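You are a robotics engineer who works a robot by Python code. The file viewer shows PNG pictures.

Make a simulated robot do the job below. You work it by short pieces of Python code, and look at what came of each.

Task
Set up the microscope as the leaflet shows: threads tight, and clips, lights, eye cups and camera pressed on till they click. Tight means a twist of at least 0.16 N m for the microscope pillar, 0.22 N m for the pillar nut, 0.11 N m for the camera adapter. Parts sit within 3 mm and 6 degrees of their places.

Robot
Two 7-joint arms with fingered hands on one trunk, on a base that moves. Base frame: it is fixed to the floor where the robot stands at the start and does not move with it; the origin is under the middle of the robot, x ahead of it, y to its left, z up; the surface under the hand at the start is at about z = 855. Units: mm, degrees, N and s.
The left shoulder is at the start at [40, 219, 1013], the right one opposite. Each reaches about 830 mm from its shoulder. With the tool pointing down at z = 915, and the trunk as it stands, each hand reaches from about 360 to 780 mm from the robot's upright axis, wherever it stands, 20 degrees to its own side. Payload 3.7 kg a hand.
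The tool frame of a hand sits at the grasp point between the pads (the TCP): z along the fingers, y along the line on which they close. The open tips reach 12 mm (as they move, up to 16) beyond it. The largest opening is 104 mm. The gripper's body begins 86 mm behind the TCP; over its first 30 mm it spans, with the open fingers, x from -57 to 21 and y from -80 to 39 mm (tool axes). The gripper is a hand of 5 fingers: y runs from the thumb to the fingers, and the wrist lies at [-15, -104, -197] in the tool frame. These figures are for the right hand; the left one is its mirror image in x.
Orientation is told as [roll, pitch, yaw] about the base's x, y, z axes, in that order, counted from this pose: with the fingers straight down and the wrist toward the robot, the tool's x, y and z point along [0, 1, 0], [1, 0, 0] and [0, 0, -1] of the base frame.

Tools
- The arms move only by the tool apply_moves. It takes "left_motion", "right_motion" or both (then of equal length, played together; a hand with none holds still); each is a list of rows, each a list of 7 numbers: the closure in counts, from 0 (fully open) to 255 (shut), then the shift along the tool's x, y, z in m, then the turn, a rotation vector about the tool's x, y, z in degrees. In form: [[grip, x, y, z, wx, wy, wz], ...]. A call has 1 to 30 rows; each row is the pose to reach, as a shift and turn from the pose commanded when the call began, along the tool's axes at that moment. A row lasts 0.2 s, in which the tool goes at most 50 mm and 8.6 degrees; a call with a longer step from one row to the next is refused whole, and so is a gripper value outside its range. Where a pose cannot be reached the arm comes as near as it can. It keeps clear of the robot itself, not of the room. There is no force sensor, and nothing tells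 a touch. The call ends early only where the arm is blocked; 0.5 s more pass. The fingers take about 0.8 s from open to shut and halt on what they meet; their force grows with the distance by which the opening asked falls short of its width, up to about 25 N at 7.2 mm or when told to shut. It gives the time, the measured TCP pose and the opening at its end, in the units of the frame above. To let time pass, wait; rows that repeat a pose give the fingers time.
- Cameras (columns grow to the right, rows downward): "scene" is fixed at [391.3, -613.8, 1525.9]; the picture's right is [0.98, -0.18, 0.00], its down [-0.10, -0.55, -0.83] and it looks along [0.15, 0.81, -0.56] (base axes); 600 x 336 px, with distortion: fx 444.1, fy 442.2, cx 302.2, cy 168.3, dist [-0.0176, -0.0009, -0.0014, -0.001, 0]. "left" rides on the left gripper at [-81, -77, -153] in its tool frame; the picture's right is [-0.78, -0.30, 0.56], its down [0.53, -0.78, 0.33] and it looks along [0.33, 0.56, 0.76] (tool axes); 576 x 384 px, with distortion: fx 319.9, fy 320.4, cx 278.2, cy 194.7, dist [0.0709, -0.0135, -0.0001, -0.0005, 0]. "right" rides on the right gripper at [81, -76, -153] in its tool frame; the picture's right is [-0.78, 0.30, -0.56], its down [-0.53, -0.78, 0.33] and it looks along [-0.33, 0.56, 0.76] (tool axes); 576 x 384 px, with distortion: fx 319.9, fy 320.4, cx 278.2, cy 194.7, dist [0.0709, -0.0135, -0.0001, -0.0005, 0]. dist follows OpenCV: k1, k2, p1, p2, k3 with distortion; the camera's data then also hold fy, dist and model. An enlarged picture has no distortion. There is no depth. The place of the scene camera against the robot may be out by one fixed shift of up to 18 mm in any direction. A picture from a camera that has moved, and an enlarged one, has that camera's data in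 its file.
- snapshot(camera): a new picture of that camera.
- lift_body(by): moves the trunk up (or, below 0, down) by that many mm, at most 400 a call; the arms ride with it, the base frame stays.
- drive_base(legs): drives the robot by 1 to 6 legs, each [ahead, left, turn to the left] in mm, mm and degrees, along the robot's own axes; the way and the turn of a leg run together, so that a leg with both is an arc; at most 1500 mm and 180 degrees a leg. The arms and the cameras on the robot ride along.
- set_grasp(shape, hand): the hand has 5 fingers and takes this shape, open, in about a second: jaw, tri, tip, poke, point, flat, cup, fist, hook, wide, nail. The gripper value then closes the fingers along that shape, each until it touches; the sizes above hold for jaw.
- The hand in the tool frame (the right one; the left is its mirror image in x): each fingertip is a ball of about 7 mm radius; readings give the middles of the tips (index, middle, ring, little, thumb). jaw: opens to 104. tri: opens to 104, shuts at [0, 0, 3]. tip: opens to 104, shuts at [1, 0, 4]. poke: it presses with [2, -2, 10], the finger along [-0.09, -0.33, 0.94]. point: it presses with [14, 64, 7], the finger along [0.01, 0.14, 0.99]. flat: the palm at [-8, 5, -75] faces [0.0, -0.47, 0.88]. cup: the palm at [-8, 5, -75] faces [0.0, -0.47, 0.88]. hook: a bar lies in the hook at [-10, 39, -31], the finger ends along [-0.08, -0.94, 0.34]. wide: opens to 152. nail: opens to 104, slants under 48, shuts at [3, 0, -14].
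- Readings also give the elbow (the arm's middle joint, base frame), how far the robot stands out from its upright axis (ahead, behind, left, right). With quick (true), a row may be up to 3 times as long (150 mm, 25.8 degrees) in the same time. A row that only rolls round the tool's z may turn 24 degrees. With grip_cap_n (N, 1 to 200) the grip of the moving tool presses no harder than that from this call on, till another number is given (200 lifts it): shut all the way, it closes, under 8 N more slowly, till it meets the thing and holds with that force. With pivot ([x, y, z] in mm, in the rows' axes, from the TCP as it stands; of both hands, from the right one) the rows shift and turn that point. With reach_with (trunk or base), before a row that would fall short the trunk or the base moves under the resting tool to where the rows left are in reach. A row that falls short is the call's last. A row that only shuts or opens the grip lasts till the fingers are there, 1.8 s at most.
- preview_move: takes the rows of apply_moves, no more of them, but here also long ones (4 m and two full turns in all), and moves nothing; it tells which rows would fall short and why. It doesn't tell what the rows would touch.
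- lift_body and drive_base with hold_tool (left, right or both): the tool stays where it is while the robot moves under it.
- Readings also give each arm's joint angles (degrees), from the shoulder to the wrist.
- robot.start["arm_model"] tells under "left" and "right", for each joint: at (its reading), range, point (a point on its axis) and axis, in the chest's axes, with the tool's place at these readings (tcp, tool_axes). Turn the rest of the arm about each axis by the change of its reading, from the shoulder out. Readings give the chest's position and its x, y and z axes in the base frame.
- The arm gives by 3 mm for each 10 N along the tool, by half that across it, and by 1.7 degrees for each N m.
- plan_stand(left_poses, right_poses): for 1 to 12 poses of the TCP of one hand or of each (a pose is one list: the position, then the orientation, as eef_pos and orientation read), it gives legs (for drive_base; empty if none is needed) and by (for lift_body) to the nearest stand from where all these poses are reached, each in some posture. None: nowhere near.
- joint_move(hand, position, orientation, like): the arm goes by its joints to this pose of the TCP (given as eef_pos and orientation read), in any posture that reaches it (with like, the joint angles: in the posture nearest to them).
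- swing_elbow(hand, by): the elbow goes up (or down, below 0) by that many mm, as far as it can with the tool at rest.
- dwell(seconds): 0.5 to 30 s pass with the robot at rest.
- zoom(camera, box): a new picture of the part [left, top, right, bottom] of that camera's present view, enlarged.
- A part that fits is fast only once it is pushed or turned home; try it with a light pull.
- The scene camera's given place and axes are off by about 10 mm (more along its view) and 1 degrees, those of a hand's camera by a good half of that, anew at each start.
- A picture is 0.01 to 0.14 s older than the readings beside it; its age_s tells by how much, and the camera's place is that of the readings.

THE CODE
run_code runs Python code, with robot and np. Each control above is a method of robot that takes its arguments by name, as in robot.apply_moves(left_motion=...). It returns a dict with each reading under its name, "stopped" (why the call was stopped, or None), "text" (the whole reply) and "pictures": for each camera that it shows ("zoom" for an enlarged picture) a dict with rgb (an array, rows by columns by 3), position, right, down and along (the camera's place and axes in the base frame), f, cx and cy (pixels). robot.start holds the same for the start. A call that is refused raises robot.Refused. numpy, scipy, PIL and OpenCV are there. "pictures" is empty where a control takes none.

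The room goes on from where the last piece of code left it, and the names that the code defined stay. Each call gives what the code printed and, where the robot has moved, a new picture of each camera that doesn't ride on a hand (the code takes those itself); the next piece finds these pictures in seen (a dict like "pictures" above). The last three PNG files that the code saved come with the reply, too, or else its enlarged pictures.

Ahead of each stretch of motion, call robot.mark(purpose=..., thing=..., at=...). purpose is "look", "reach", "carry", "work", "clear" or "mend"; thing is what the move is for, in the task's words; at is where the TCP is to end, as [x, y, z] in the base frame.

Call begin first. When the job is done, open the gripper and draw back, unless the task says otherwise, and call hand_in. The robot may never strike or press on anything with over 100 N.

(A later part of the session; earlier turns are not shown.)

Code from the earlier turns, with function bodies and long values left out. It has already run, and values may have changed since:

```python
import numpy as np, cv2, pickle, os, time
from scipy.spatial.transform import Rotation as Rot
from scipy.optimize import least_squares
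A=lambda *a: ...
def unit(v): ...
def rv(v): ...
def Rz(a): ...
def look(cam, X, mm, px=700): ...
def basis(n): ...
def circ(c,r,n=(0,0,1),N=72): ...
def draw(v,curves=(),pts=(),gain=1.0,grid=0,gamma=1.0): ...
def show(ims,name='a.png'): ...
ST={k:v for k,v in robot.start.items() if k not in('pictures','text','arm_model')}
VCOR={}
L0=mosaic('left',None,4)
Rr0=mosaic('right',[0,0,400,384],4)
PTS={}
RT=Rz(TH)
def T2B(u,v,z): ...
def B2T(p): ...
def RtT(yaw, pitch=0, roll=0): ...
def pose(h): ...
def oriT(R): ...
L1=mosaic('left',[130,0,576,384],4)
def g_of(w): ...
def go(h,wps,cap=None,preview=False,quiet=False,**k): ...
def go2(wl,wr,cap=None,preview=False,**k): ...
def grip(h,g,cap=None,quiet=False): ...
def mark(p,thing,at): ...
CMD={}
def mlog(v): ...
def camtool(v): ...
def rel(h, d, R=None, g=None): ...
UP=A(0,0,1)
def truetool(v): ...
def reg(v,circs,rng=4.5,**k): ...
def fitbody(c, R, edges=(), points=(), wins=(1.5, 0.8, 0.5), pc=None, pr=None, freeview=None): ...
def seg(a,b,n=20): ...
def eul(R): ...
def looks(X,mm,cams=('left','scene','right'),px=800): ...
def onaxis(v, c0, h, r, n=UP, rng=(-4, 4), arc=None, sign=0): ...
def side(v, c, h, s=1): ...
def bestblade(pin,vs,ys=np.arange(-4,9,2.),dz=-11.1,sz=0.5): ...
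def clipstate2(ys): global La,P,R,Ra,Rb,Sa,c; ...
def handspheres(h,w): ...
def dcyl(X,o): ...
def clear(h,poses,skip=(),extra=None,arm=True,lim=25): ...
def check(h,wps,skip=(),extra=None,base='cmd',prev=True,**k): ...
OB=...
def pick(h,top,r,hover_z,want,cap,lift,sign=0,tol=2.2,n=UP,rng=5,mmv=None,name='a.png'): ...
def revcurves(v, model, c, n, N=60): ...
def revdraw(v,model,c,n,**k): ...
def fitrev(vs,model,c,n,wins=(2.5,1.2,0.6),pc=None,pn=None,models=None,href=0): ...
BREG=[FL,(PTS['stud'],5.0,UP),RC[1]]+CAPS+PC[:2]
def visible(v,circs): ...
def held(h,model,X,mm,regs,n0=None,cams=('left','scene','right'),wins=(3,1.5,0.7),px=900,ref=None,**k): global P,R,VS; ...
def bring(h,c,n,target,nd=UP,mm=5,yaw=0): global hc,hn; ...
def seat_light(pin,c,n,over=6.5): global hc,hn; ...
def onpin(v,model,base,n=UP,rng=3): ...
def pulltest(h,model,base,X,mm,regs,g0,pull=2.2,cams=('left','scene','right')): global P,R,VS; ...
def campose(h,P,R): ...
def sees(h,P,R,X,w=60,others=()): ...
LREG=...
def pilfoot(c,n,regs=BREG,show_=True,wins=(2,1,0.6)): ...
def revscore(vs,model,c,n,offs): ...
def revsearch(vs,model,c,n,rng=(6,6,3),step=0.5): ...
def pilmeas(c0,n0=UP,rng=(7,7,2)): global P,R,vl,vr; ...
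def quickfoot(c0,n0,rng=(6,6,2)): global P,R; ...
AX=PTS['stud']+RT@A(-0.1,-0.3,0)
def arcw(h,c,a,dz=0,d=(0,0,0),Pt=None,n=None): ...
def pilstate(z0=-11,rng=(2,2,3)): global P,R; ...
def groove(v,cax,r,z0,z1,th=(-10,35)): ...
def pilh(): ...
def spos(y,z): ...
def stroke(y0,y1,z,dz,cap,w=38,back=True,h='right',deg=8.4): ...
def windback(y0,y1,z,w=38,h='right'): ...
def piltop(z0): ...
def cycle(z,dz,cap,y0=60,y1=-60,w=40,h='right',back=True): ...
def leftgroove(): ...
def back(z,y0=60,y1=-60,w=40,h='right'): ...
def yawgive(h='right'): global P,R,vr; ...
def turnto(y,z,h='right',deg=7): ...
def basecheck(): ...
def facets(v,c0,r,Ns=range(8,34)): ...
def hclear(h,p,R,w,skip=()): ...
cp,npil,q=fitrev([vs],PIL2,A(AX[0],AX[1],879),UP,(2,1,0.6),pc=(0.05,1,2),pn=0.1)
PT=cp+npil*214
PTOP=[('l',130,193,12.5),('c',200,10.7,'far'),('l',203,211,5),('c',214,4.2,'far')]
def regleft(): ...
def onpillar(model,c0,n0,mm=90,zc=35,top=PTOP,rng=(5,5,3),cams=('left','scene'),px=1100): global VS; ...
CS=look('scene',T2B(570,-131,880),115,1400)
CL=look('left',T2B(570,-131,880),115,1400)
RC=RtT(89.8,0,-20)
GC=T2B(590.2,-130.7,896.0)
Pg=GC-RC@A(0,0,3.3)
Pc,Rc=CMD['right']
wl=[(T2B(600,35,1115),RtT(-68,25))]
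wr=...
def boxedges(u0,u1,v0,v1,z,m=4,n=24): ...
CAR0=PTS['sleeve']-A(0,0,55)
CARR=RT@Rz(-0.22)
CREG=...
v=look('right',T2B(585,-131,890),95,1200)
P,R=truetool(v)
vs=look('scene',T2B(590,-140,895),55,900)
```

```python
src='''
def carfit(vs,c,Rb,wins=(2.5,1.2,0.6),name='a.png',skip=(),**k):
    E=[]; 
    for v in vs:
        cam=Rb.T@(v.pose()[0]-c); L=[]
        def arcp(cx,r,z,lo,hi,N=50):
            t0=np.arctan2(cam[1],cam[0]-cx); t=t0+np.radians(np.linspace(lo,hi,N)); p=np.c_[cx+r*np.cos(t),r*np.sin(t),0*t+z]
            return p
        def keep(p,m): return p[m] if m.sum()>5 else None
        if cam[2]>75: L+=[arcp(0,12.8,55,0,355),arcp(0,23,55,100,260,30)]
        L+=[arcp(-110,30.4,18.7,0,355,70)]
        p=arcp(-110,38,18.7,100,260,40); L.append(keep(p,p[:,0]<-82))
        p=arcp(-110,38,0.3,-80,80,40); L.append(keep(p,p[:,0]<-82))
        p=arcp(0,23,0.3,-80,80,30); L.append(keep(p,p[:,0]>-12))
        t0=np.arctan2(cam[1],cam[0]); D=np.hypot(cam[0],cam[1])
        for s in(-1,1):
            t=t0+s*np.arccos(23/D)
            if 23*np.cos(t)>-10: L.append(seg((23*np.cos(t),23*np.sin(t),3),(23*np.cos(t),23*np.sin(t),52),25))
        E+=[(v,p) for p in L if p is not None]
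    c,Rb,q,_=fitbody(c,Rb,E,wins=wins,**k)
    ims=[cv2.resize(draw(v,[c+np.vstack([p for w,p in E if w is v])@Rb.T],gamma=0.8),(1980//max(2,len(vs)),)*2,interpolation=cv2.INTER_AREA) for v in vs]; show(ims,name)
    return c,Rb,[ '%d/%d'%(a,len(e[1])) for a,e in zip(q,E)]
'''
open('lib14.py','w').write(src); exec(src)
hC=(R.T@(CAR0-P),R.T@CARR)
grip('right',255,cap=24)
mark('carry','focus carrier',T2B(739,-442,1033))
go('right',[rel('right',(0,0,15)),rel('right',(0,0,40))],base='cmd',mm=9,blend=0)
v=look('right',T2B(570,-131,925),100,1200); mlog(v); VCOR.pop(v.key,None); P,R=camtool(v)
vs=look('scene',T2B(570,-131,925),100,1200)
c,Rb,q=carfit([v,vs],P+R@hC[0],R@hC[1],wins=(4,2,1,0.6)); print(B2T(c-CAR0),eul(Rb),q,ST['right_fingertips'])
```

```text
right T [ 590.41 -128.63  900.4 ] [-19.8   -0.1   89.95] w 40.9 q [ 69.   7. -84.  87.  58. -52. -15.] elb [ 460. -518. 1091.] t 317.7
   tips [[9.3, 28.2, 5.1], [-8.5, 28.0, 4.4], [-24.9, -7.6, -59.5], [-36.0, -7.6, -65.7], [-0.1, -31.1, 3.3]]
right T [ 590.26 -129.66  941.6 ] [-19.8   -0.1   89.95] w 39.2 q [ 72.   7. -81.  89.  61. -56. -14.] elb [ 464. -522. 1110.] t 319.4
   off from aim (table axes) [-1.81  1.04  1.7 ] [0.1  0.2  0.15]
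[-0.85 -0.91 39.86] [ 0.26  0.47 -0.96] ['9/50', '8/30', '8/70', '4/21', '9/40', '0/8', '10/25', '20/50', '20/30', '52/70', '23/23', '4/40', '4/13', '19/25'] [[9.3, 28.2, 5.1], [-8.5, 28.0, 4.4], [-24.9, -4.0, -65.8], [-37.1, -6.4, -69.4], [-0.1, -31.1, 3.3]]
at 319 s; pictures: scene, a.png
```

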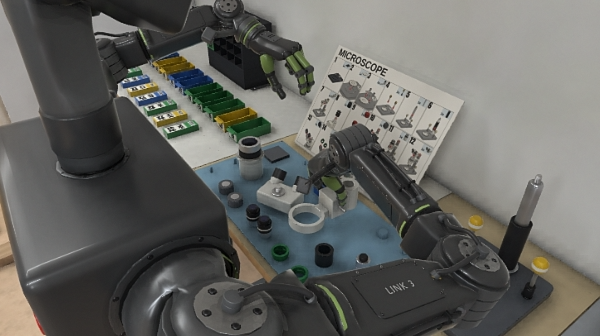

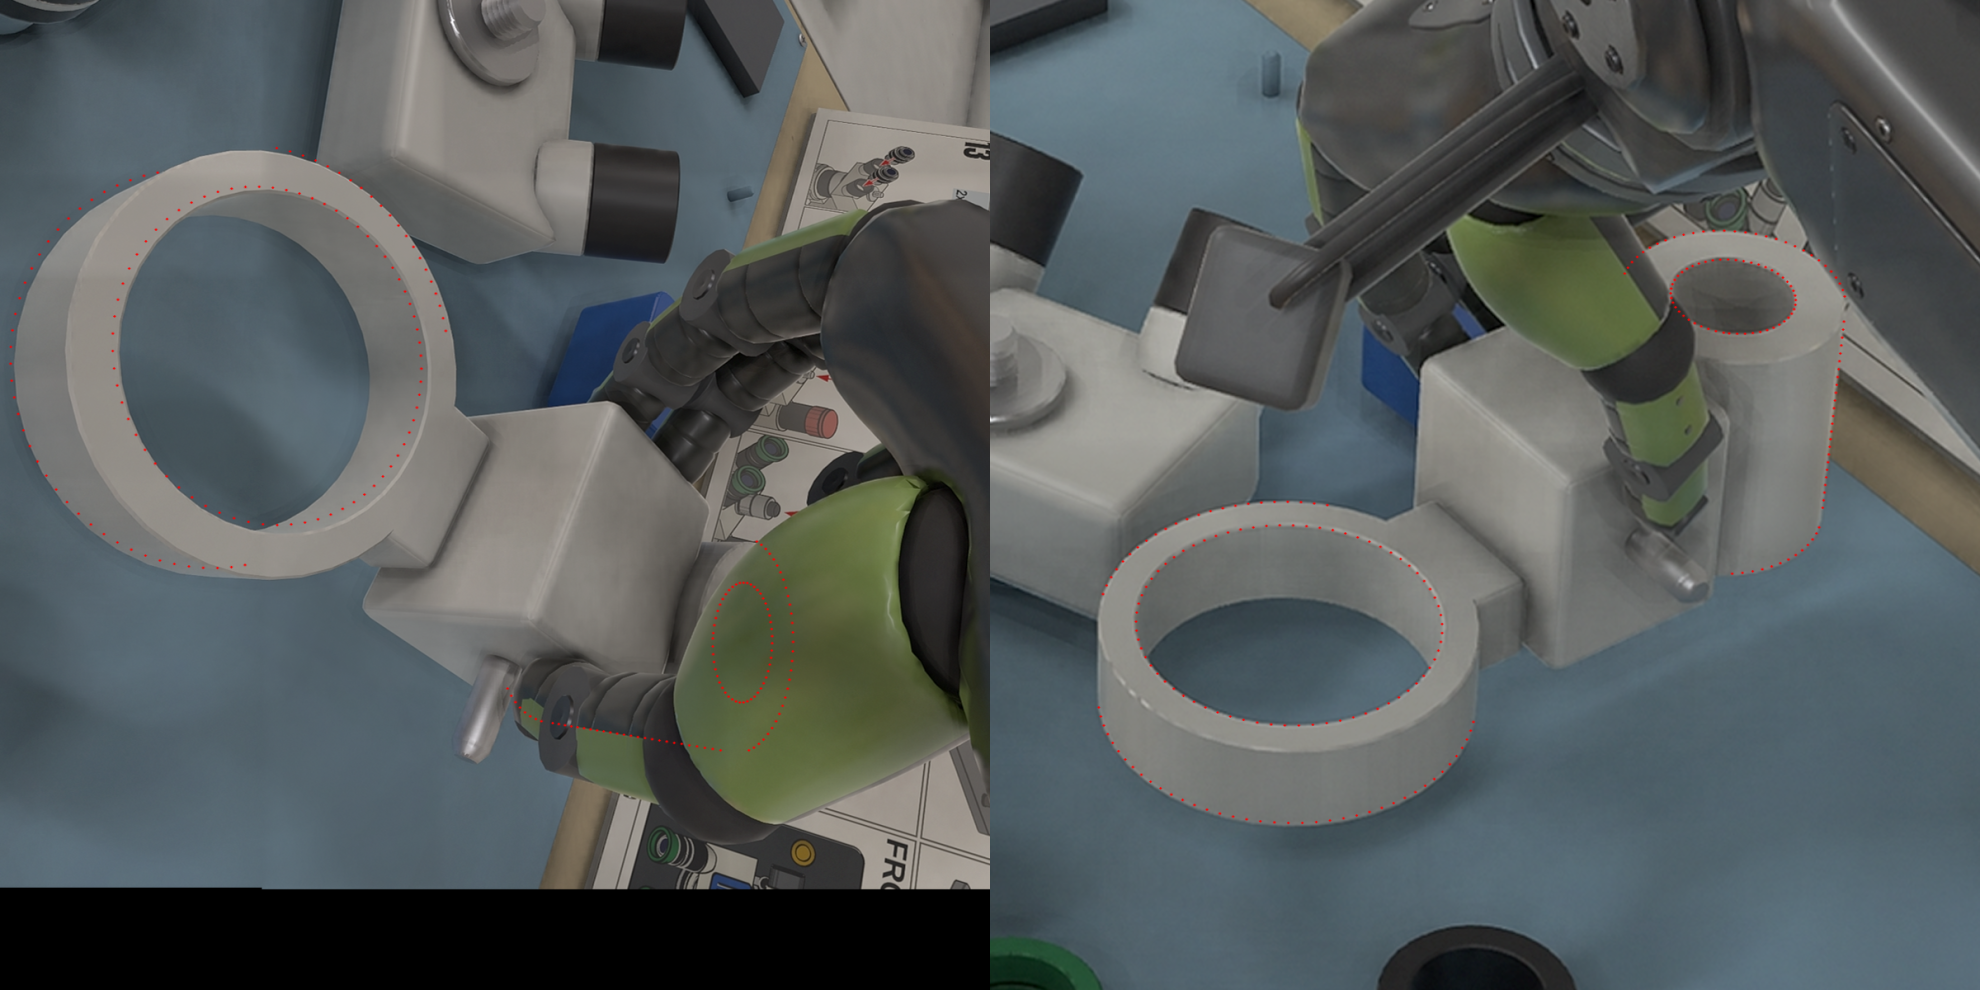

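```python
P,R=pose('right'); hC=(R.T@(c-P),R.T@Rb)
for k in('carS','carB','carR'): OB.pop(k)
Rd=CMD['right'][1]; tgt=PT+A(0,0,8)-R@hC[0]+(CMD['right'][0]-P)
wr=[(T2B(605,-165,1060),Rd),(T2B(680,-330,1160),Rd),(tgt+A(0,0,10),Rd),(tgt,Rd)]
ex=np.array([[*(hC[0]+hC[1]@A(p[:3])),p[3]] for p in[(0,0,24,24),(0,0,35,24),(-41,0,25,30),(-110,0,15,38)]])
check('right',wr,extra=ex,blend=35)
go('right',wr,base='cmd',mm=30,blend=35)
regleft(); VS=looks(PT+RT@A(-55,0,20),115,('left','scene','right'),1300)
show([cv2.resize(v.img,(660,660),interpolation=cv2.INTER_AREA) for v in VS],'a.png'); print(ST['right_fingertips'])
```

```text
clearance right 33 rows: [('pillarS', (5.9, 32, 'held')), ('pillar', (19.9, 32, 'held')), ('table', (24.1, 0, 'held'))]
  13 every row is in reach
right T [ 740.05 -440.38 1146.5 ] [-19.7   -0.1   89.95] w 38.8 q [ 89.  31. -58.  63.  98. -83. -65.] elb [ 441. -650. 1212.] t 323.2
   off from aim (table axes) [-1.83  0.29  0.56] [0.1  0.3  0.15]
[[9.3, 28.2, 5.1], [-8.5, 28.0, 4.4], [-24.9, -4.0, -65.8], [-37.1, -6.4, -69.4], [-0.9, -31.3, 2.9]]
at 323 s; pictures: scene, a.png
```

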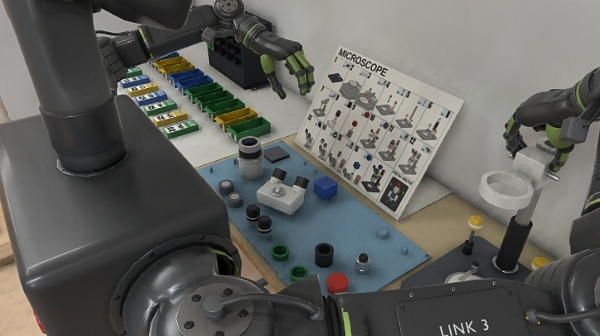

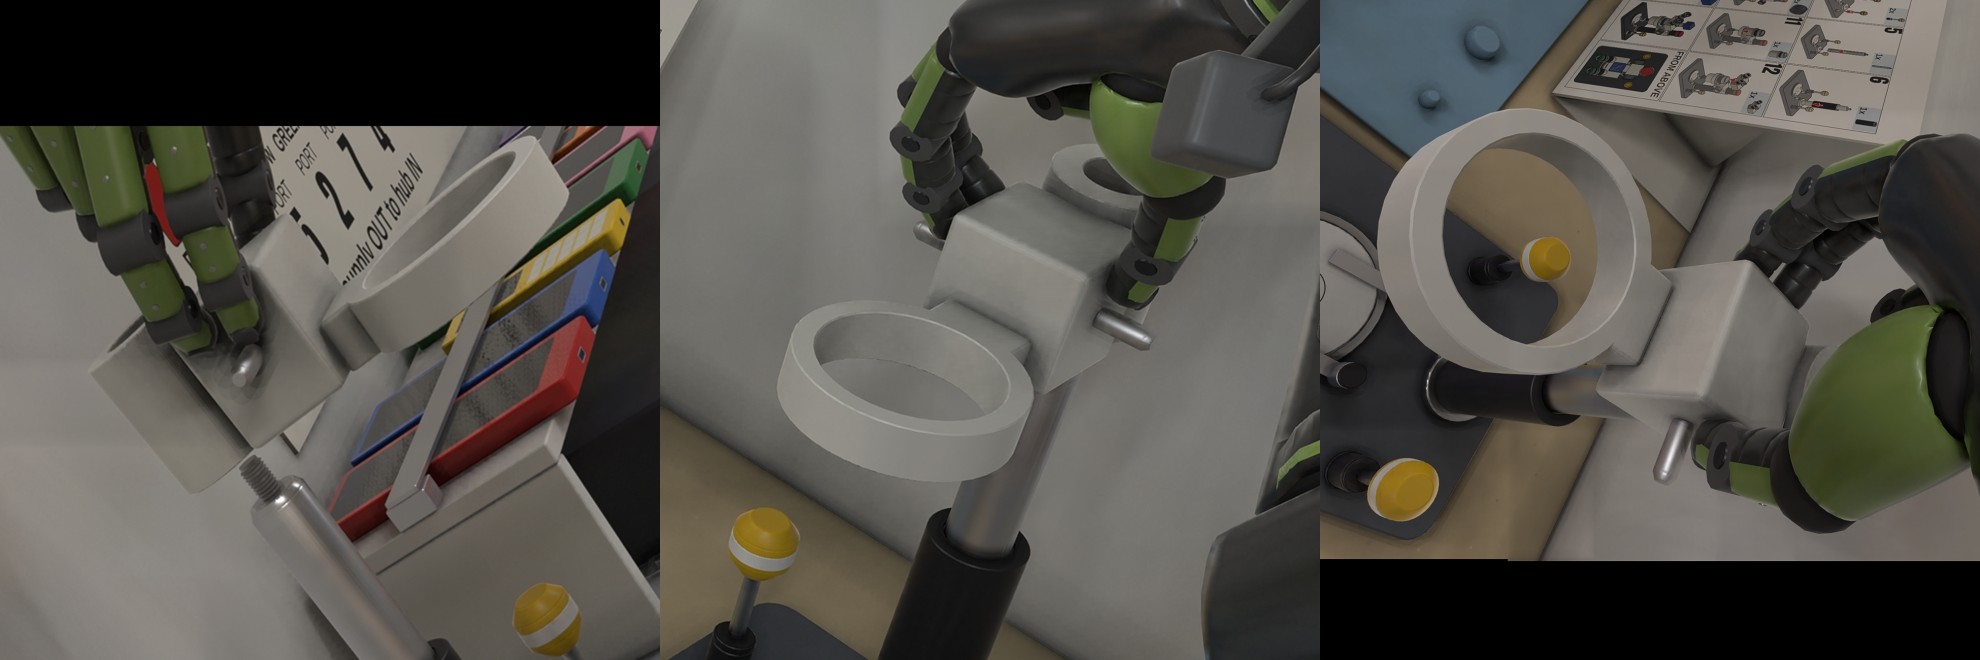

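```python
src='''
def cylsil(cam,p0,p1,r,n=16):
    ax=unit(A(p1)-A(p0)); w=cam-A(p0); w=w-ax*(w@ax); D=np.linalg.norm(w); w/=D; b=np.cross(ax,w); a=np.arccos(r/D)
    return [seg(A(p0)+r*(np.cos(a)*w+s*np.sin(a)*b),A(p1)+r*(np.cos(a)*w+s*np.sin(a)*b),n) for s in(-1,1)]
def caredges(v,c,Rb,parts):
    cam=Rb.T@(v.pose()[0]-c); L=[]
    def arcp(cx,r,z,lo,hi,N=50):
        t0=np.arctan2(cam[1],cam[0]-cx); t=t0+np.radians(np.linspace(lo,hi,N)); return np.c_[cx+r*np.cos(t),r*np.sin(t),0*t+z]
    def keep(p,m):
        i=np.where(m)[0]; out=[]
        for s in np.split(i,np.where(np.diff(i)>1)[0]+1):
            if len(s)>4: out.append(p[s])
        return out
    if 'top' in parts: L+=[arcp(0,12.8,55,0,355)]
    if 'topfar' in parts: L+=[arcp(0,23,55,100,260,30)]
    if 'ring' in parts:
        L+=[arcp(-110,30.4,18.7,0,355,70)]
        p=arcp(-110,38,18.7,100,260,40); L+=keep(p,p[:,0]<-82)
        p=arcp(-110,38,0.3,-80,80,40); L+=keep(p,p[:,0]<-82)
        L+=[s for s in cylsil(cam,(-110,0,2),(-110,0,17),38,12) if s[0,0]<-84]
    if 'sleeve' in parts:
        p=arcp(0,23,0.3,-80,80,30); L+=keep(p,p[:,0]>-12)
        L+=[s for s in cylsil(cam,(0,0,3),(0,0,52),23,30) if s[0,0]>-10]
    for s,k in((1,'pinL'),(-1,'pinR')):
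        if k in parts: L+=cylsil(cam,(-42,s*28,26.5),(-42,s*40,26.5),4.0,14)
    return [(v,p) for p in L]
def carfit(vps,c,Rb,wins=(2.5,1.2,0.6),name='a.png',**k):
    for w in (wins[:1],wins[1:]):
        E=sum([caredges(v,c,Rb,ps) for v,ps in vps],[]); c,Rb,q,_=fitbody(c,Rb,E,wins=w,**k)
    ims=[cv2.resize(draw(v,[c+np.vstack([p for w,p in E if w is v])@Rb.T],gamma=0.8),(1980//max(2,len(vps)),)*2,interpolation=cv2.INTER_AREA) for v,_ in vps]; show(ims,name)
    return c,Rb,' '.join('%s%d/%d'%(e[0].cam[0],a,len(e[1])) for a,e in zip(q,E))
'''
open('lib14.py','w').write(src); exec(src)
vl_,vs_,vr_=VS
a,na,q=fitrev([vl_],PTOP,cp,npil,(2,1,0.6),pn=0.05,pc=(1,1,1)); print('pillar seen by left',B2T(a+na*214-PT),q)
reg(vr_,[BREG[0][:3]+({'sign':-1,'arc':(0,1)},),BREG[2],BREG[4]]+LREG)
c,Rb,q=carfit([(vl_,('ring','sleeve')),(vs_,('ring','pinR')),(vr_,('ring','pinR'))],PT+A(0,0,8),CARR,wins=(4,2,1,0.6)); print(B2T(c-PT),eul(Rb),q)
P,R=truetool(vr_); print(R.T@(c-P),hC[0],'give',B2T(P-CMD['right'][0]))
```

```text
pillar seen by left [ 0.67  0.32 -0.3 ] [[106, 126]]
 reg right [-1.92  0.74 -0.06  0.05 -0.04  0.06] [0, 12, 21, 22, 29, 37, 59, 15, 31] []
[1.79 1.26 6.6 ] [-0.61  1.01  1.57] l14/70 l12/27 l3/36 l1/12 l1/16 l30/30 s3/70 s2/15 s32/40 s0/12 s5/12 s13/14 s11/14 r31/70 r21/21 r26/40 r12/12 r12/12 r4/14 r2/14
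[-25.69   0.94  57.18] [-23.15  -2.19  58.44] give [-1.97 -0.86 -1.74]
at 323 s; pictures: a.png
```

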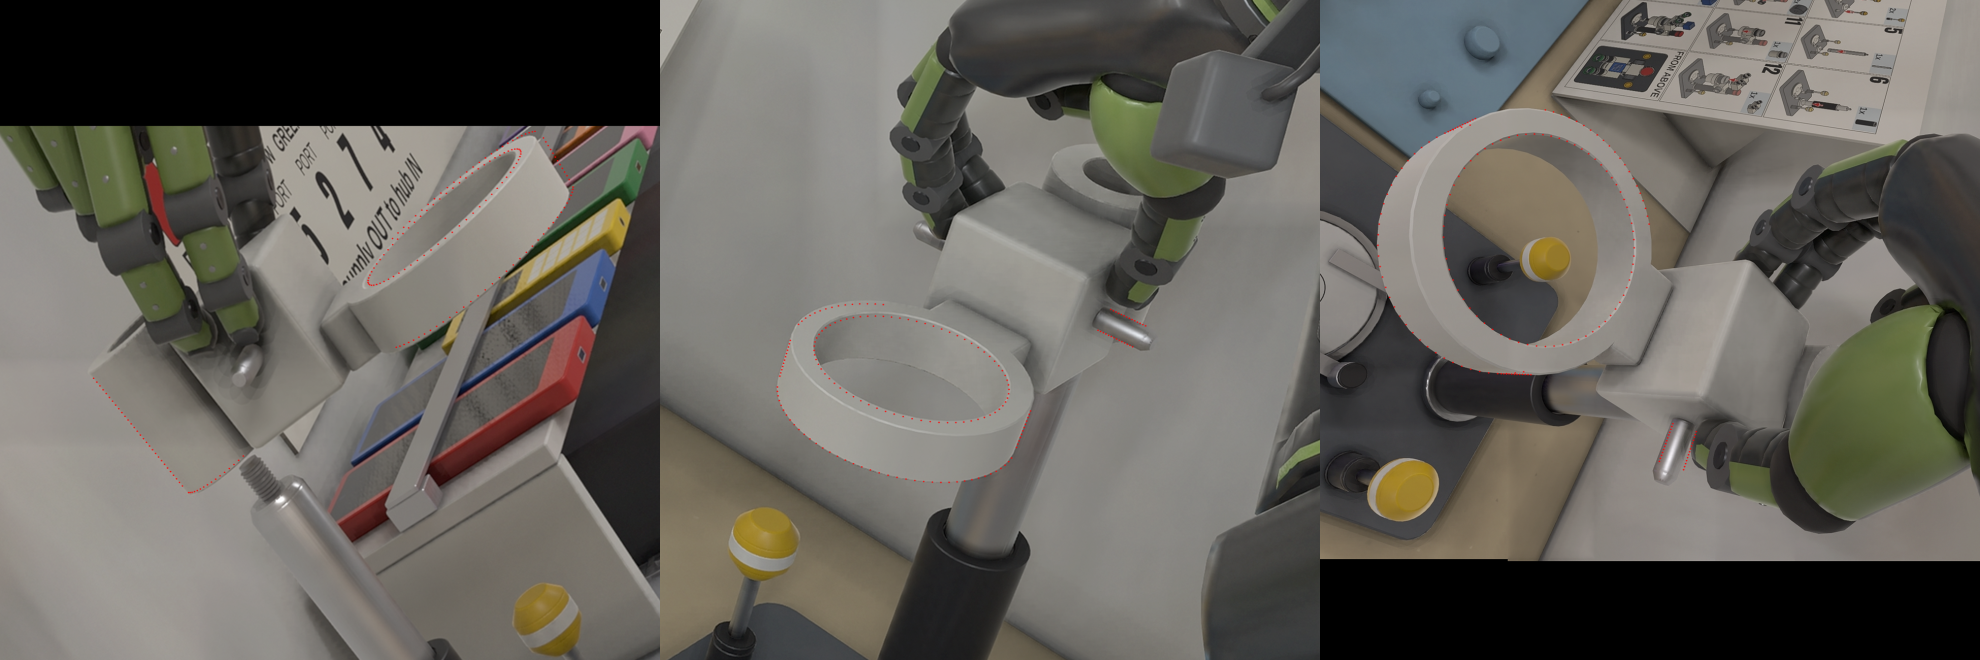

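```python
src='''
def revlines(v,model,c,n):
    cs,F=revcurves(v,model,A(c),unit(n),60); return [A(c)+p@F.T for p,_,_,_ in cs]
def circlines(v,circs):
    out=[]
    for it in circs:
        c,r,n=it[:3]; o=it[3] if len(it)>3 else {}; a,b=basis(n); w=v.pose()[0]-c; t0=np.arctan2(w@b,w@a); lo,hi=o.get('arc',(-1,1))
        if lo<=-1 and hi>=1: ts=[np.linspace(0,2*np.pi,60,endpoint=False)]
        elif lo<=-1: e=np.arccos(hi); ts=[np.linspace(e,2*np.pi-e,34)]
        elif hi>=1: e=np.arccos(lo); ts=[np.linspace(-e,e,34)]
        else: ts=[s*np.linspace(np.arccos(hi),np.arccos(lo),14) for s in(-1,1)]
        out+=[c+r*(np.outer(np.cos(t+t0),a)+np.outer(np.sin(t+t0),b)) for t in ts]
    return out
def findedge(v,pts,win,cache):
    if id(v) not in cache: cache[id(v)]=cv2.GaussianBlur(((v.img/255.)**0.6).astype('f4'),(0,0),1.0)
    g=cache[id(v)]; u=v.proj(pts); t=np.gradient(u,axis=0); nn=np.c_[t[:,1],-t[:,0]]; nn/=np.linalg.norm(nn,axis=1,keepdims=True)+1e-9
    sc=v.f/np.linalg.norm(pts.mean(0)-v.pose()[0]); ds=np.arange(-win*sc-0.5,win*sc+.51,0.25)
    S=lambda d: cv2.remap(g,(u[:,0,None]+nn[:,0,None]*(ds+d)).astype('f4'),(u[:,1,None]+nn[:,1,None]*(ds+d)).astype('f4'),cv2.INTER_LINEAR)
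    m=np.linalg.norm(S(1)-S(-1),axis=-1)/1.73*(1-0.3*(ds/ds[-1])**2); k=m.argmax(1); s=m.max(1)
    ok=(k>0)&(k<len(ds)-1)&(s>0.005)&(u.min(1)>6)&(u[:,0]<g.shape[1]-6)&(u[:,1]<g.shape[0]-6)&(S(0).max(-1).min(1)>0.01)
    return u+nn*ds[k][:,None],nn,ok,sc
def joint(stat,part,c,Rb,wins=(2,1,0.6),pc=None,pr=None,sp=1.2,sr=0.15,name='a.png',nshow=None):
    # stat: [(view, f(view)->world polylines)], part: [(view, f(view,c,Rb)->body polylines)]
    keys=sorted({v.key for v,_ in stat+part if v.cam!='scene'}); c=A(c); Rb=Rb.copy(); c00=c.copy(); R00=Rb.copy(); cache={}
    for k in keys: VCOR.setdefault(k,np.zeros(6))
    for win in wins:
        E=[]
        for v,f in stat:
            for pl in f(v):
                e,nn,ok,sc=findedge(v,pl,min(win,1.5),cache)
                if ok.sum()>3: E.append((v,0,pl[ok],e[ok],nn[ok],sc))
        for v,f in part:
            for pl in f(v,c,Rb):
                e,nn,ok,sc=findedge(v,c+pl@Rb.T,win,cache)
                if ok.sum()>3: E.append((v,1,pl[ok],e[ok],nn[ok],sc))
        G={}
        for v,m,p,e,nn,sc in E: G.setdefault((id(v),m),[v,m,[],[],[]]); g=G[id(v),m]; g[2].append(p); g[3].append(e); g[4].append(nn/sc)
        G=[(v,m,np.vstack(p),np.vstack(e),np.vstack(nn)) for v,m,p,e,nn in G.values()]; npri=6+6*len(keys)
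        def res(x):
            for i,k in enumerate(keys): VCOR[k]=x[6+6*i:12+6*i]
            Q=rv(x[3:6])@Rb; cc=c+x[:3]
            out=[((v.proj(cc+p@Q.T if m else p)-e)*nn).sum(1) for v,m,p,e,nn in G]
            out+=[RT.T@(cc-c00)*0.4/A(pc if pc is not None else [50]*3),RT.T@Rot.from_matrix(Q@R00.T).as_rotvec(degrees=True)*0.4/A(pr if pr is not None else [20]*3),x[6:]/np.tile([sp]*3+[sr]*3,len(keys))*0.4]
            return np.concatenate(out)
        def loss(z):
            r=np.array([np.log1p(z),1/(1+z),-1/(1+z)**2]); r[0,-npri:]=z[-npri:]; r[1,-npri:]=1; r[2,-npri:]=0; return r
        o=least_squares(res,np.concatenate([np.zeros(6)]+[VCOR[k] for k in keys]),loss=loss,f_scale=max(0.12,win/6)); res(o.x); c=c+o.x[:3]; Rb=rv(o.x[3:6])@Rb
    k=np.cumsum([0]+[len(g[2]) for g in G]); print('  ',' '.join('%s%s %d/%d'%(g[0].cam[0],'SP'[g[1]],(np.abs(o.fun[k[i]:k[i+1]])<0.25).sum(),len(g[2])) for i,g in enumerate(G)),[(kk[0],VCOR[kk].round(2).tolist()) for kk in keys])
    vs=[]; [vs.append(v) for v,_ in part if not any(v is w for w in vs)]; vs=vs[:nshow]; ims=[]
    for v in vs:
        cur=[np.vstack([c+pl@Rb.T for w,f in part if w is v for pl in f(v,c,Rb)])]; s=[pl for w,f in stat if w is v for pl in f(v)]
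        sz=min(1000,1980//len(vs)); w=v.crop(0,0,v.img.shape[1],v.img.shape[0],sz/v.img.shape[1]); w.img=cv2.resize(v.img,w.img.shape[1::-1],interpolation=cv2.INTER_AREA); w.cx+=(sz/v.img.shape[1]-1)/2; w.cy+=(sz/v.img.shape[1]-1)/2
        ims.append(draw(w,cur+([np.vstack(s)] if s else []),gamma=0.75))
    if name: show(ims,name)
    return c,Rb
def revpart(model):
    return lambda v,c,Rb: [(p-c)@Rb for p in revlines(v,model,c,Rb[:,2])]
'''
open('lib15.py','w').write(src); exec(src)
# calibrate the carrier on the mat pictures
ringc=T2B(522.66,-130.47,873.3)
print('ring bottom',onaxis(CS,ringc,-18.7,38,arc=(0.3,1),rng=(-3,3)),'sleeve bottom',onaxis(CS,PTS['sleeve'],-55,23,arc=(0.5,1),rng=(-3,3)),onaxis(CL,PTS['sleeve'],-55,23,arc=(0.7,1),rng=(-3,3)))
PINM=[('l',3,14,4.0)]
for s,vs in((-1,[CS,Rr0.around(T2B(591,-165,881),30,600),L1.around(T2B(591,-165,881),30,600)]),(1,[CL,L0.around(T2B(591,-100,881),30,600),L1.around(T2B(591,-100,881),30,600)])):
    for r in(3.8,4.0,4.3):
        cc,nn,q=fitrev(vs,[('l',3,14,r)],CAR0+CARR@A(-42,s*25,26.5),CARR@A(0,s,0),(2,1,0.6),pn=0.05,pc=(5,0.01,5)); print(s,r,CARR.T@(cc-CAR0),q)
```

```text
ring bottom -0.3500000000000094 sleeve bottom -0.25000000000000977 -0.1000000000000103
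-1 3.8 [-41.74 -25.    26.34] [[13, 22], [10, 16], [11, 21]]
-1 4.0 [-41.86 -25.    26.24] [[22, 22], [16, 16], [21, 21]]
-1 4.3 [-40.62 -24.99  24.16] [[11, 22], [8, 18], [9, 19]]
1 3.8 [-42.63  25.    27.98] [[11, 22], [11, 22], [15, 22]]
1 4.0 [-41.75  25.    25.89] [[22, 22], [22, 22], [22, 22]]
1 4.3 [-40.32  25.01  22.39] [[11, 20], [11, 22], [11, 22]]
at 323 s; pictures: none, as the robot has not moved
```

```python
exec(open('lib14.py').read().replace('26.5','26.1').replace('(-42,','(-41.8,').replace(',0.3,-80',',0.0,-80'))
carp=lambda *ps:(lambda v,c,Rb:[p for _,p in caredges(v,c,Rb,ps)])
SPB=A(AX[0],AX[1],878.7)
def statics(zmax=193,top=True,spacer=True,circs=None):
    M=[('l',116,zmax,12.5)]+([('l',203,211,5),('c',214,4.2,'far')] if top else [])
    return lambda v: revlines(v,M,cp,npil)+(revlines(v,[('l',40,105,18.8)],cp,npil) if spacer else [])+(circlines(v,circs) if circs else [])
def basev(h): return look(h,T2B(735,-442,900),120,1300)
BC=[BREG[2],BREG[3],BREG[4],BREG[5]]+LREG
bl=basev('left')
c,Rb=joint([(bl,lambda v:circlines(v,BC)),(vl_,statics()),(vr_,statics(165,False,True,BC))],[(vl_,carp('ring','sleeve')),(vs_,carp('ring','pinR','topfar')),(vr_,carp('ring','pinR'))],c,Rb,wins=(2,1.2,0.8,0.6))
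print(B2T(c-PT),eul(Rb)); P,R=truetool(vr_); print(R.T@(c-P),hC[0],'give',B2T(P-CMD['right'][0]))
```

```text
lS 217/403 lS 94/115 rS 243/423 lP 89/159 sP 167/192 rP 147/183 [('left', [1.14, -0.43, 0.91, -0.09, 0.05, -0.09]), ('right', [-0.42, 0.61, 0.1, 0.08, -0.25, 0.07])]
[ 2.3  -0.88  7.8 ] [-0.19  0.58  0.17]
[-26.22  -1.65  56.5 ] [-23.15  -2.19  58.44] give [-1.58 -0.36 -1.2 ]
at 323 s; pictures: a.png
```

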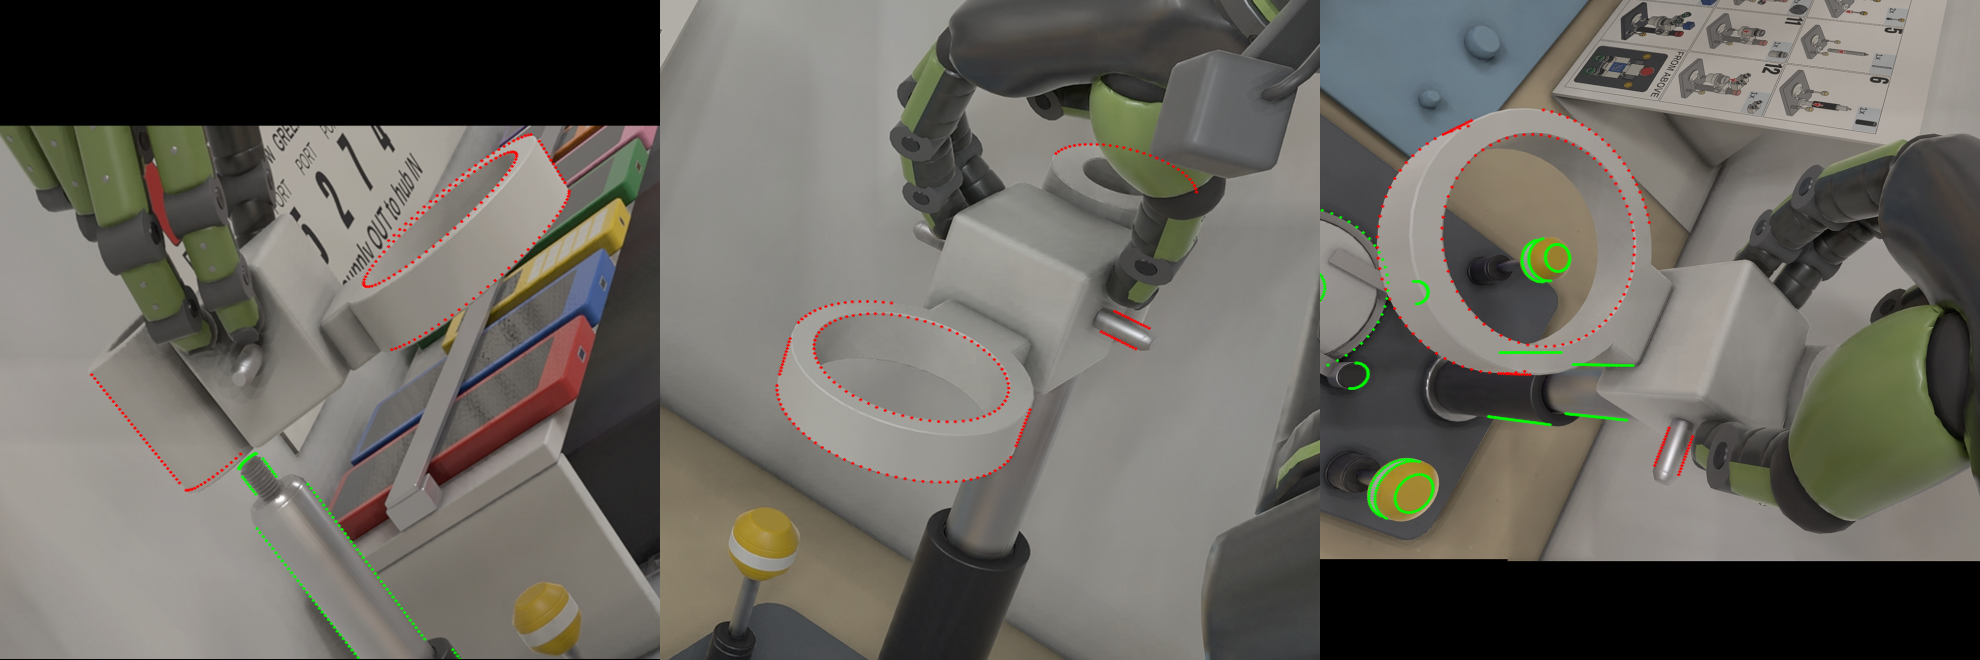

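```python
def bringR(h,c,Rb,ct,Rt,mm=5,deg=4,extra=(0,0,0),quiet=True):
    Q=Rt@Rb.T; Pd=A(ct)+Q@(P-c); Pc,Rc=CMD[h]
    return go(h,[(Pc+(Pd-P)+A(extra),Q@Rc)],base='cmd',mm=mm,deg=deg,quiet=quiet)
CARF=RT@Rz(-0.15)
bringR('right',c-RT@A(0.3,0,0.5),rv(RT@A(0,0.2,0))@Rb,PT+A(0,0,-10.5),CARF,mm=6)
def carmeas(c0,R0_,zmax):
    global P,R,VS
    VS=looks(c0+RT@A(-55,0,12),115,('left','scene','right'),1300); vl_,vs_,vr_=VS; bl=basev('left'); mlog(vr_)
    reg(bl,BREG[2:]+LREG,verbose=False); reg(vr_,[BREG[2],BREG[4]]+LREG,verbose=False)
    c,Rb=joint([(bl,lambda v:circlines(v,BC)),(vl_,statics(zmax,False)),(vr_,statics(min(165,zmax),False,True,BC))],[(vl_,carp('ring','sleeve')),(vs_,carp('ring','pinR','topfar')),(vr_,carp('ring','pinR'))],c0,R0_,wins=(3,2,1.2,0.8,0.6))
    P,R=truetool(vr_); print(B2T(c-PT),eul(Rb),'in hand',R.T@(c-P),'give',B2T(P-CMD['right'][0]),B2T(pose('right')[0]-CMD['right'][0]))
    return c,Rb
c,Rb=carmeas(PT+A(0,0,-10.5),CARF,190)
```

```text
lS 223/413 lS 75/95 rS 222/400 lP 85/167 sP 173/188 rP 152/183 [('left', [1.27, -0.44, 1.0, -0.09, 0.03, -0.08]), ('right', [0.74, -0.41, 1.61, 0.02, -0.14, 0.04])]
[  0.23   0.18 -11.05] [ 0.13 -0.02 -0.61] in hand [-25.88  -1.79  56.69] give [-1.44  0.07 -2.01] [-1.96  0.58  0.45]
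at 325 s; pictures: scene, a.png
```

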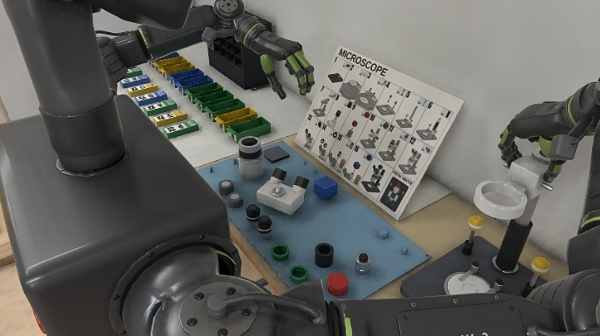

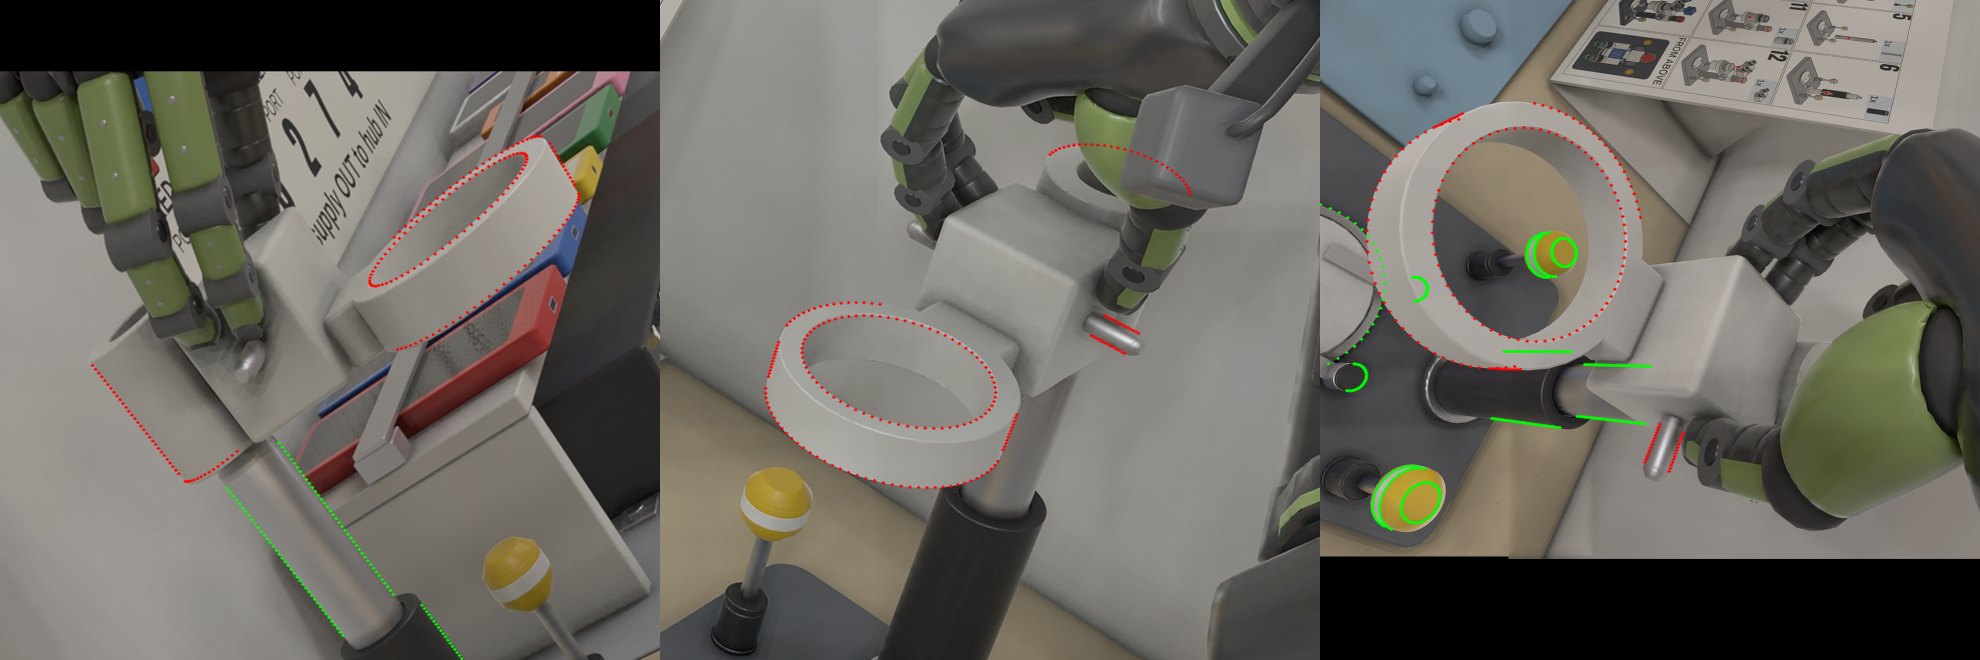

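```python
go('right',[rel('right',RT@A(-0.1,-0.1,-5)),rel('right',RT@A(-0.1,-0.1,-22))],base='cmd',mm=3.5,blend=0,quiet=True)
c,Rb=carmeas(PT+A(0,0,-33),Rb,170)
```

```text
lS 226/411 lS 92/123 rS 206/376 lP 106/159 sP 138/175 rP 162/183 [('left', [1.06, -1.16, 1.08, -0.14, 0.04, -0.06]), ('right', [0.3, 0.23, 1.14, 0.04, -0.12, -0.1])]
[  0.24  -1.11 -32.21] [-0.13 -0.97 -1.42] in hand [-26.62  -3.04  56.21] give [-1.88  0.13 -1.93] [-2.5  -0.23  0.45]
at 327 s; pictures: scene, a.png
```

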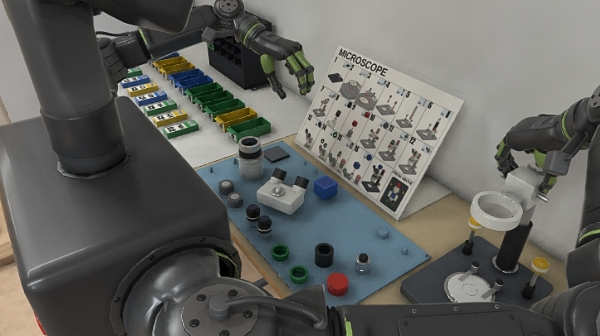

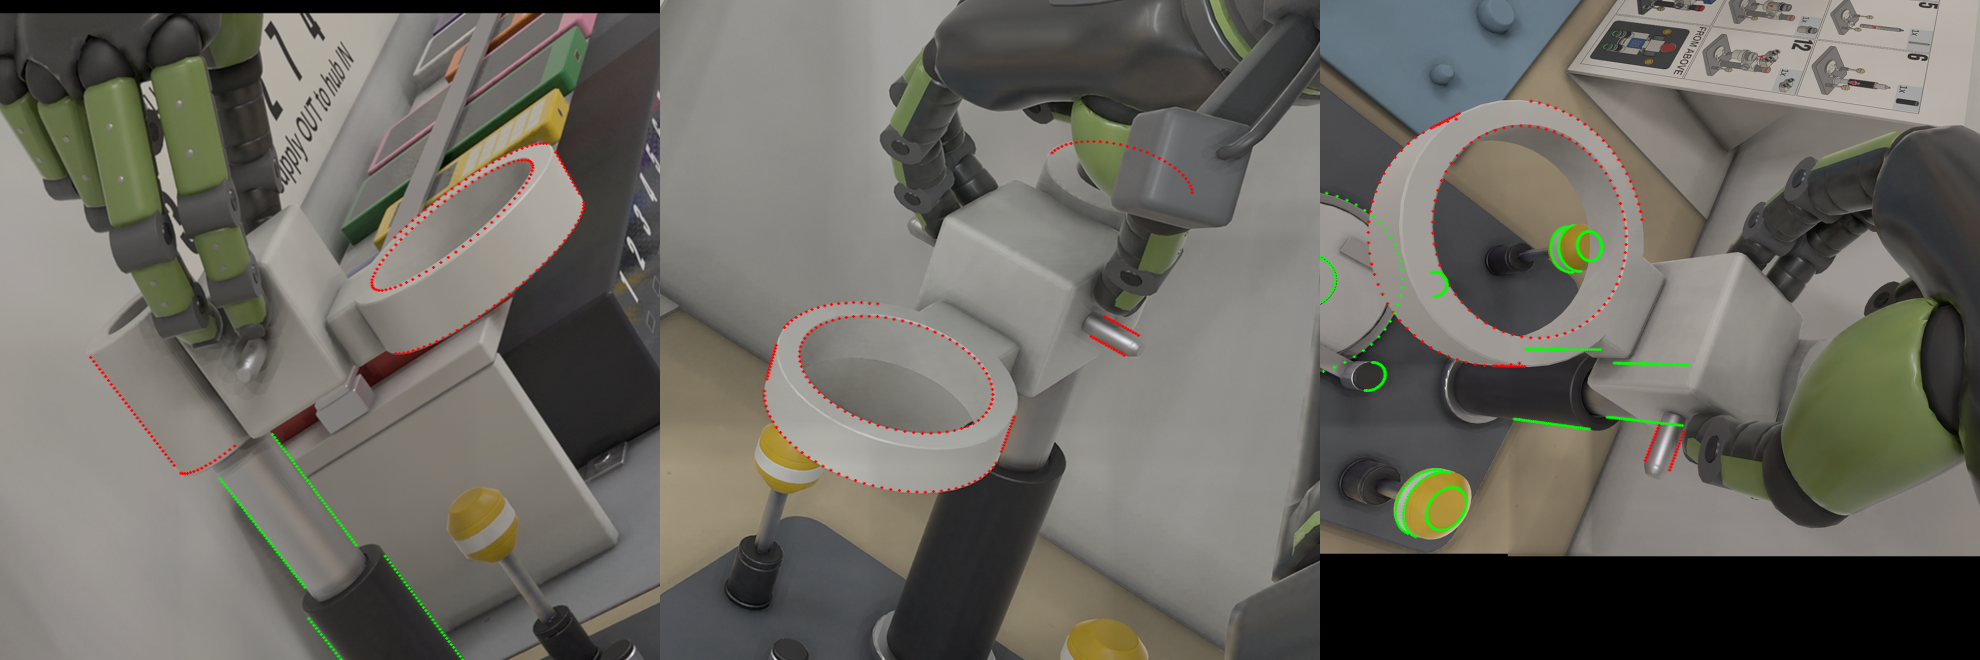

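```python
go('right',[rel('right',RT@A(0.2,0.2,-68))],base='cmd',mm=10,blend=0)
c,Rb=carmeas(PT+A(0,0,-100.5),CARF,118)
print('ring over stage',B2T(c+Rb@A(-110,0,0)-BREG[2][0]))
```

```text
right T [ 738.32 -439.13 1037.6 ] [-20.7   -0.3   89.55] w 38.9 q [ 76.  36. -60.  71.  95. -72. -67.] elb [ 422. -669. 1149.] t 329.4
   off from aim (table axes) [-1.07  0.46  0.05] [0.1  0.08 0.07]
   lS 204/376 lS 44/75 rS 227/356 lP 118/184 sP 142/195 rP 135/180 [('left', [0.36, 0.13, 0.41, -0.11, 0.12, -0.24]), ('right', [-0.48, 0.48, 0.55, -0.04, -0.18, 0.19])]
[   0.06    1.09 -101.47] [-0.18  0.06  0.05] in hand [-26.    -0.42  57.13] give [-1.92 -0.38 -2.  ] [-1.07  0.46  0.05]
ring over stage [  0.29   0.76 117.53]
at 329 s; pictures: scene, a.png
```

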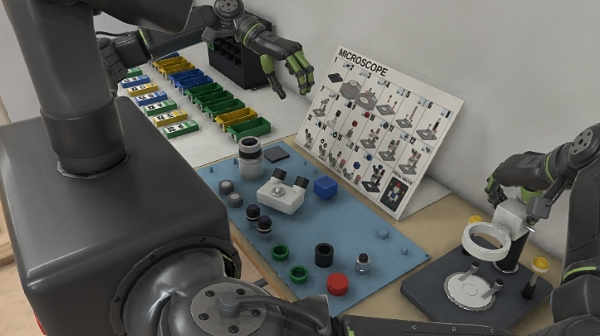

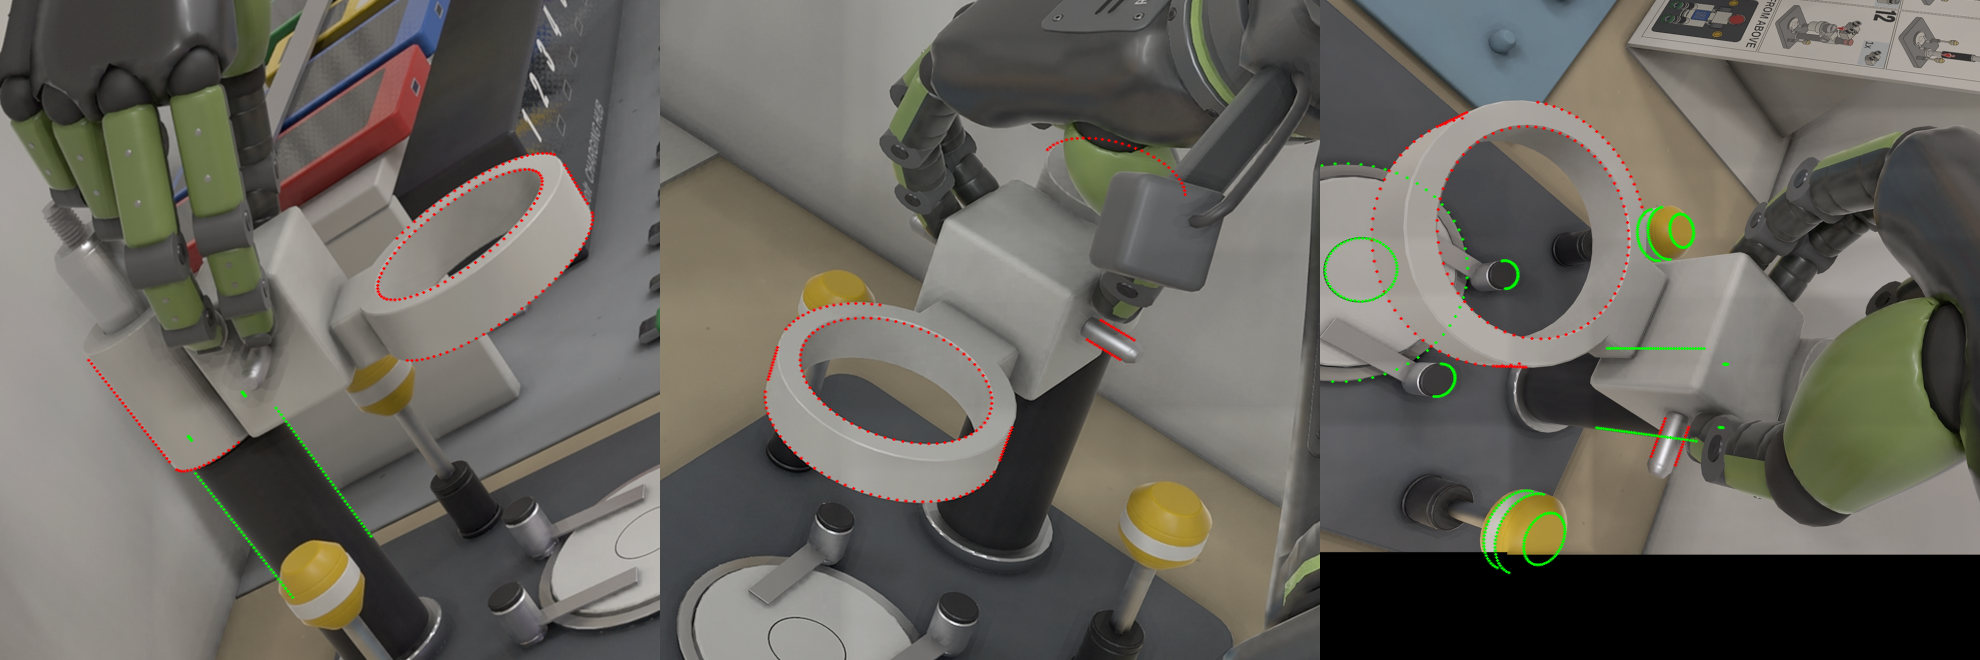

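```python
go('right',[rel('right',RT@A(0,-0.3,-4.0))],base='cmd',mm=2.5,quiet=True)
print(B2T(pose('right')[0]-CMD['right'][0]))
mark('clear','focus carrier',CMD['right'][0]+A(0,0,80)); grip('right',g_of(68),quiet=True)
c,Rb=carmeas(PT+A(0,0,-104.3),CARF,118)
print('ring over stage',B2T(c+Rb@A(-110,0,0)-BREG[2][0]))
```

```text
[-2.19  0.73  2.75]
   lS 214/376 lS 50/78 rS 225/371 lP 130/189 sP 114/194 rP 152/178 [('left', [0.55, 0.02, 0.91, -0.1, 0.11, -0.23]), ('right', [-0.17, -0.19, 0.57, -0.04, -0.28, 0.08])]
[   0.33    0.37 -103.89] [-0.36 -0.01 -0.59] in hand [-26.83  -1.81  55.59] give [-1.9   0.52 -2.17] [-2.33  0.91  1.25]
ring over stage [  0.56   1.26 114.98]
at 331 s; pictures: scene, a.png
```

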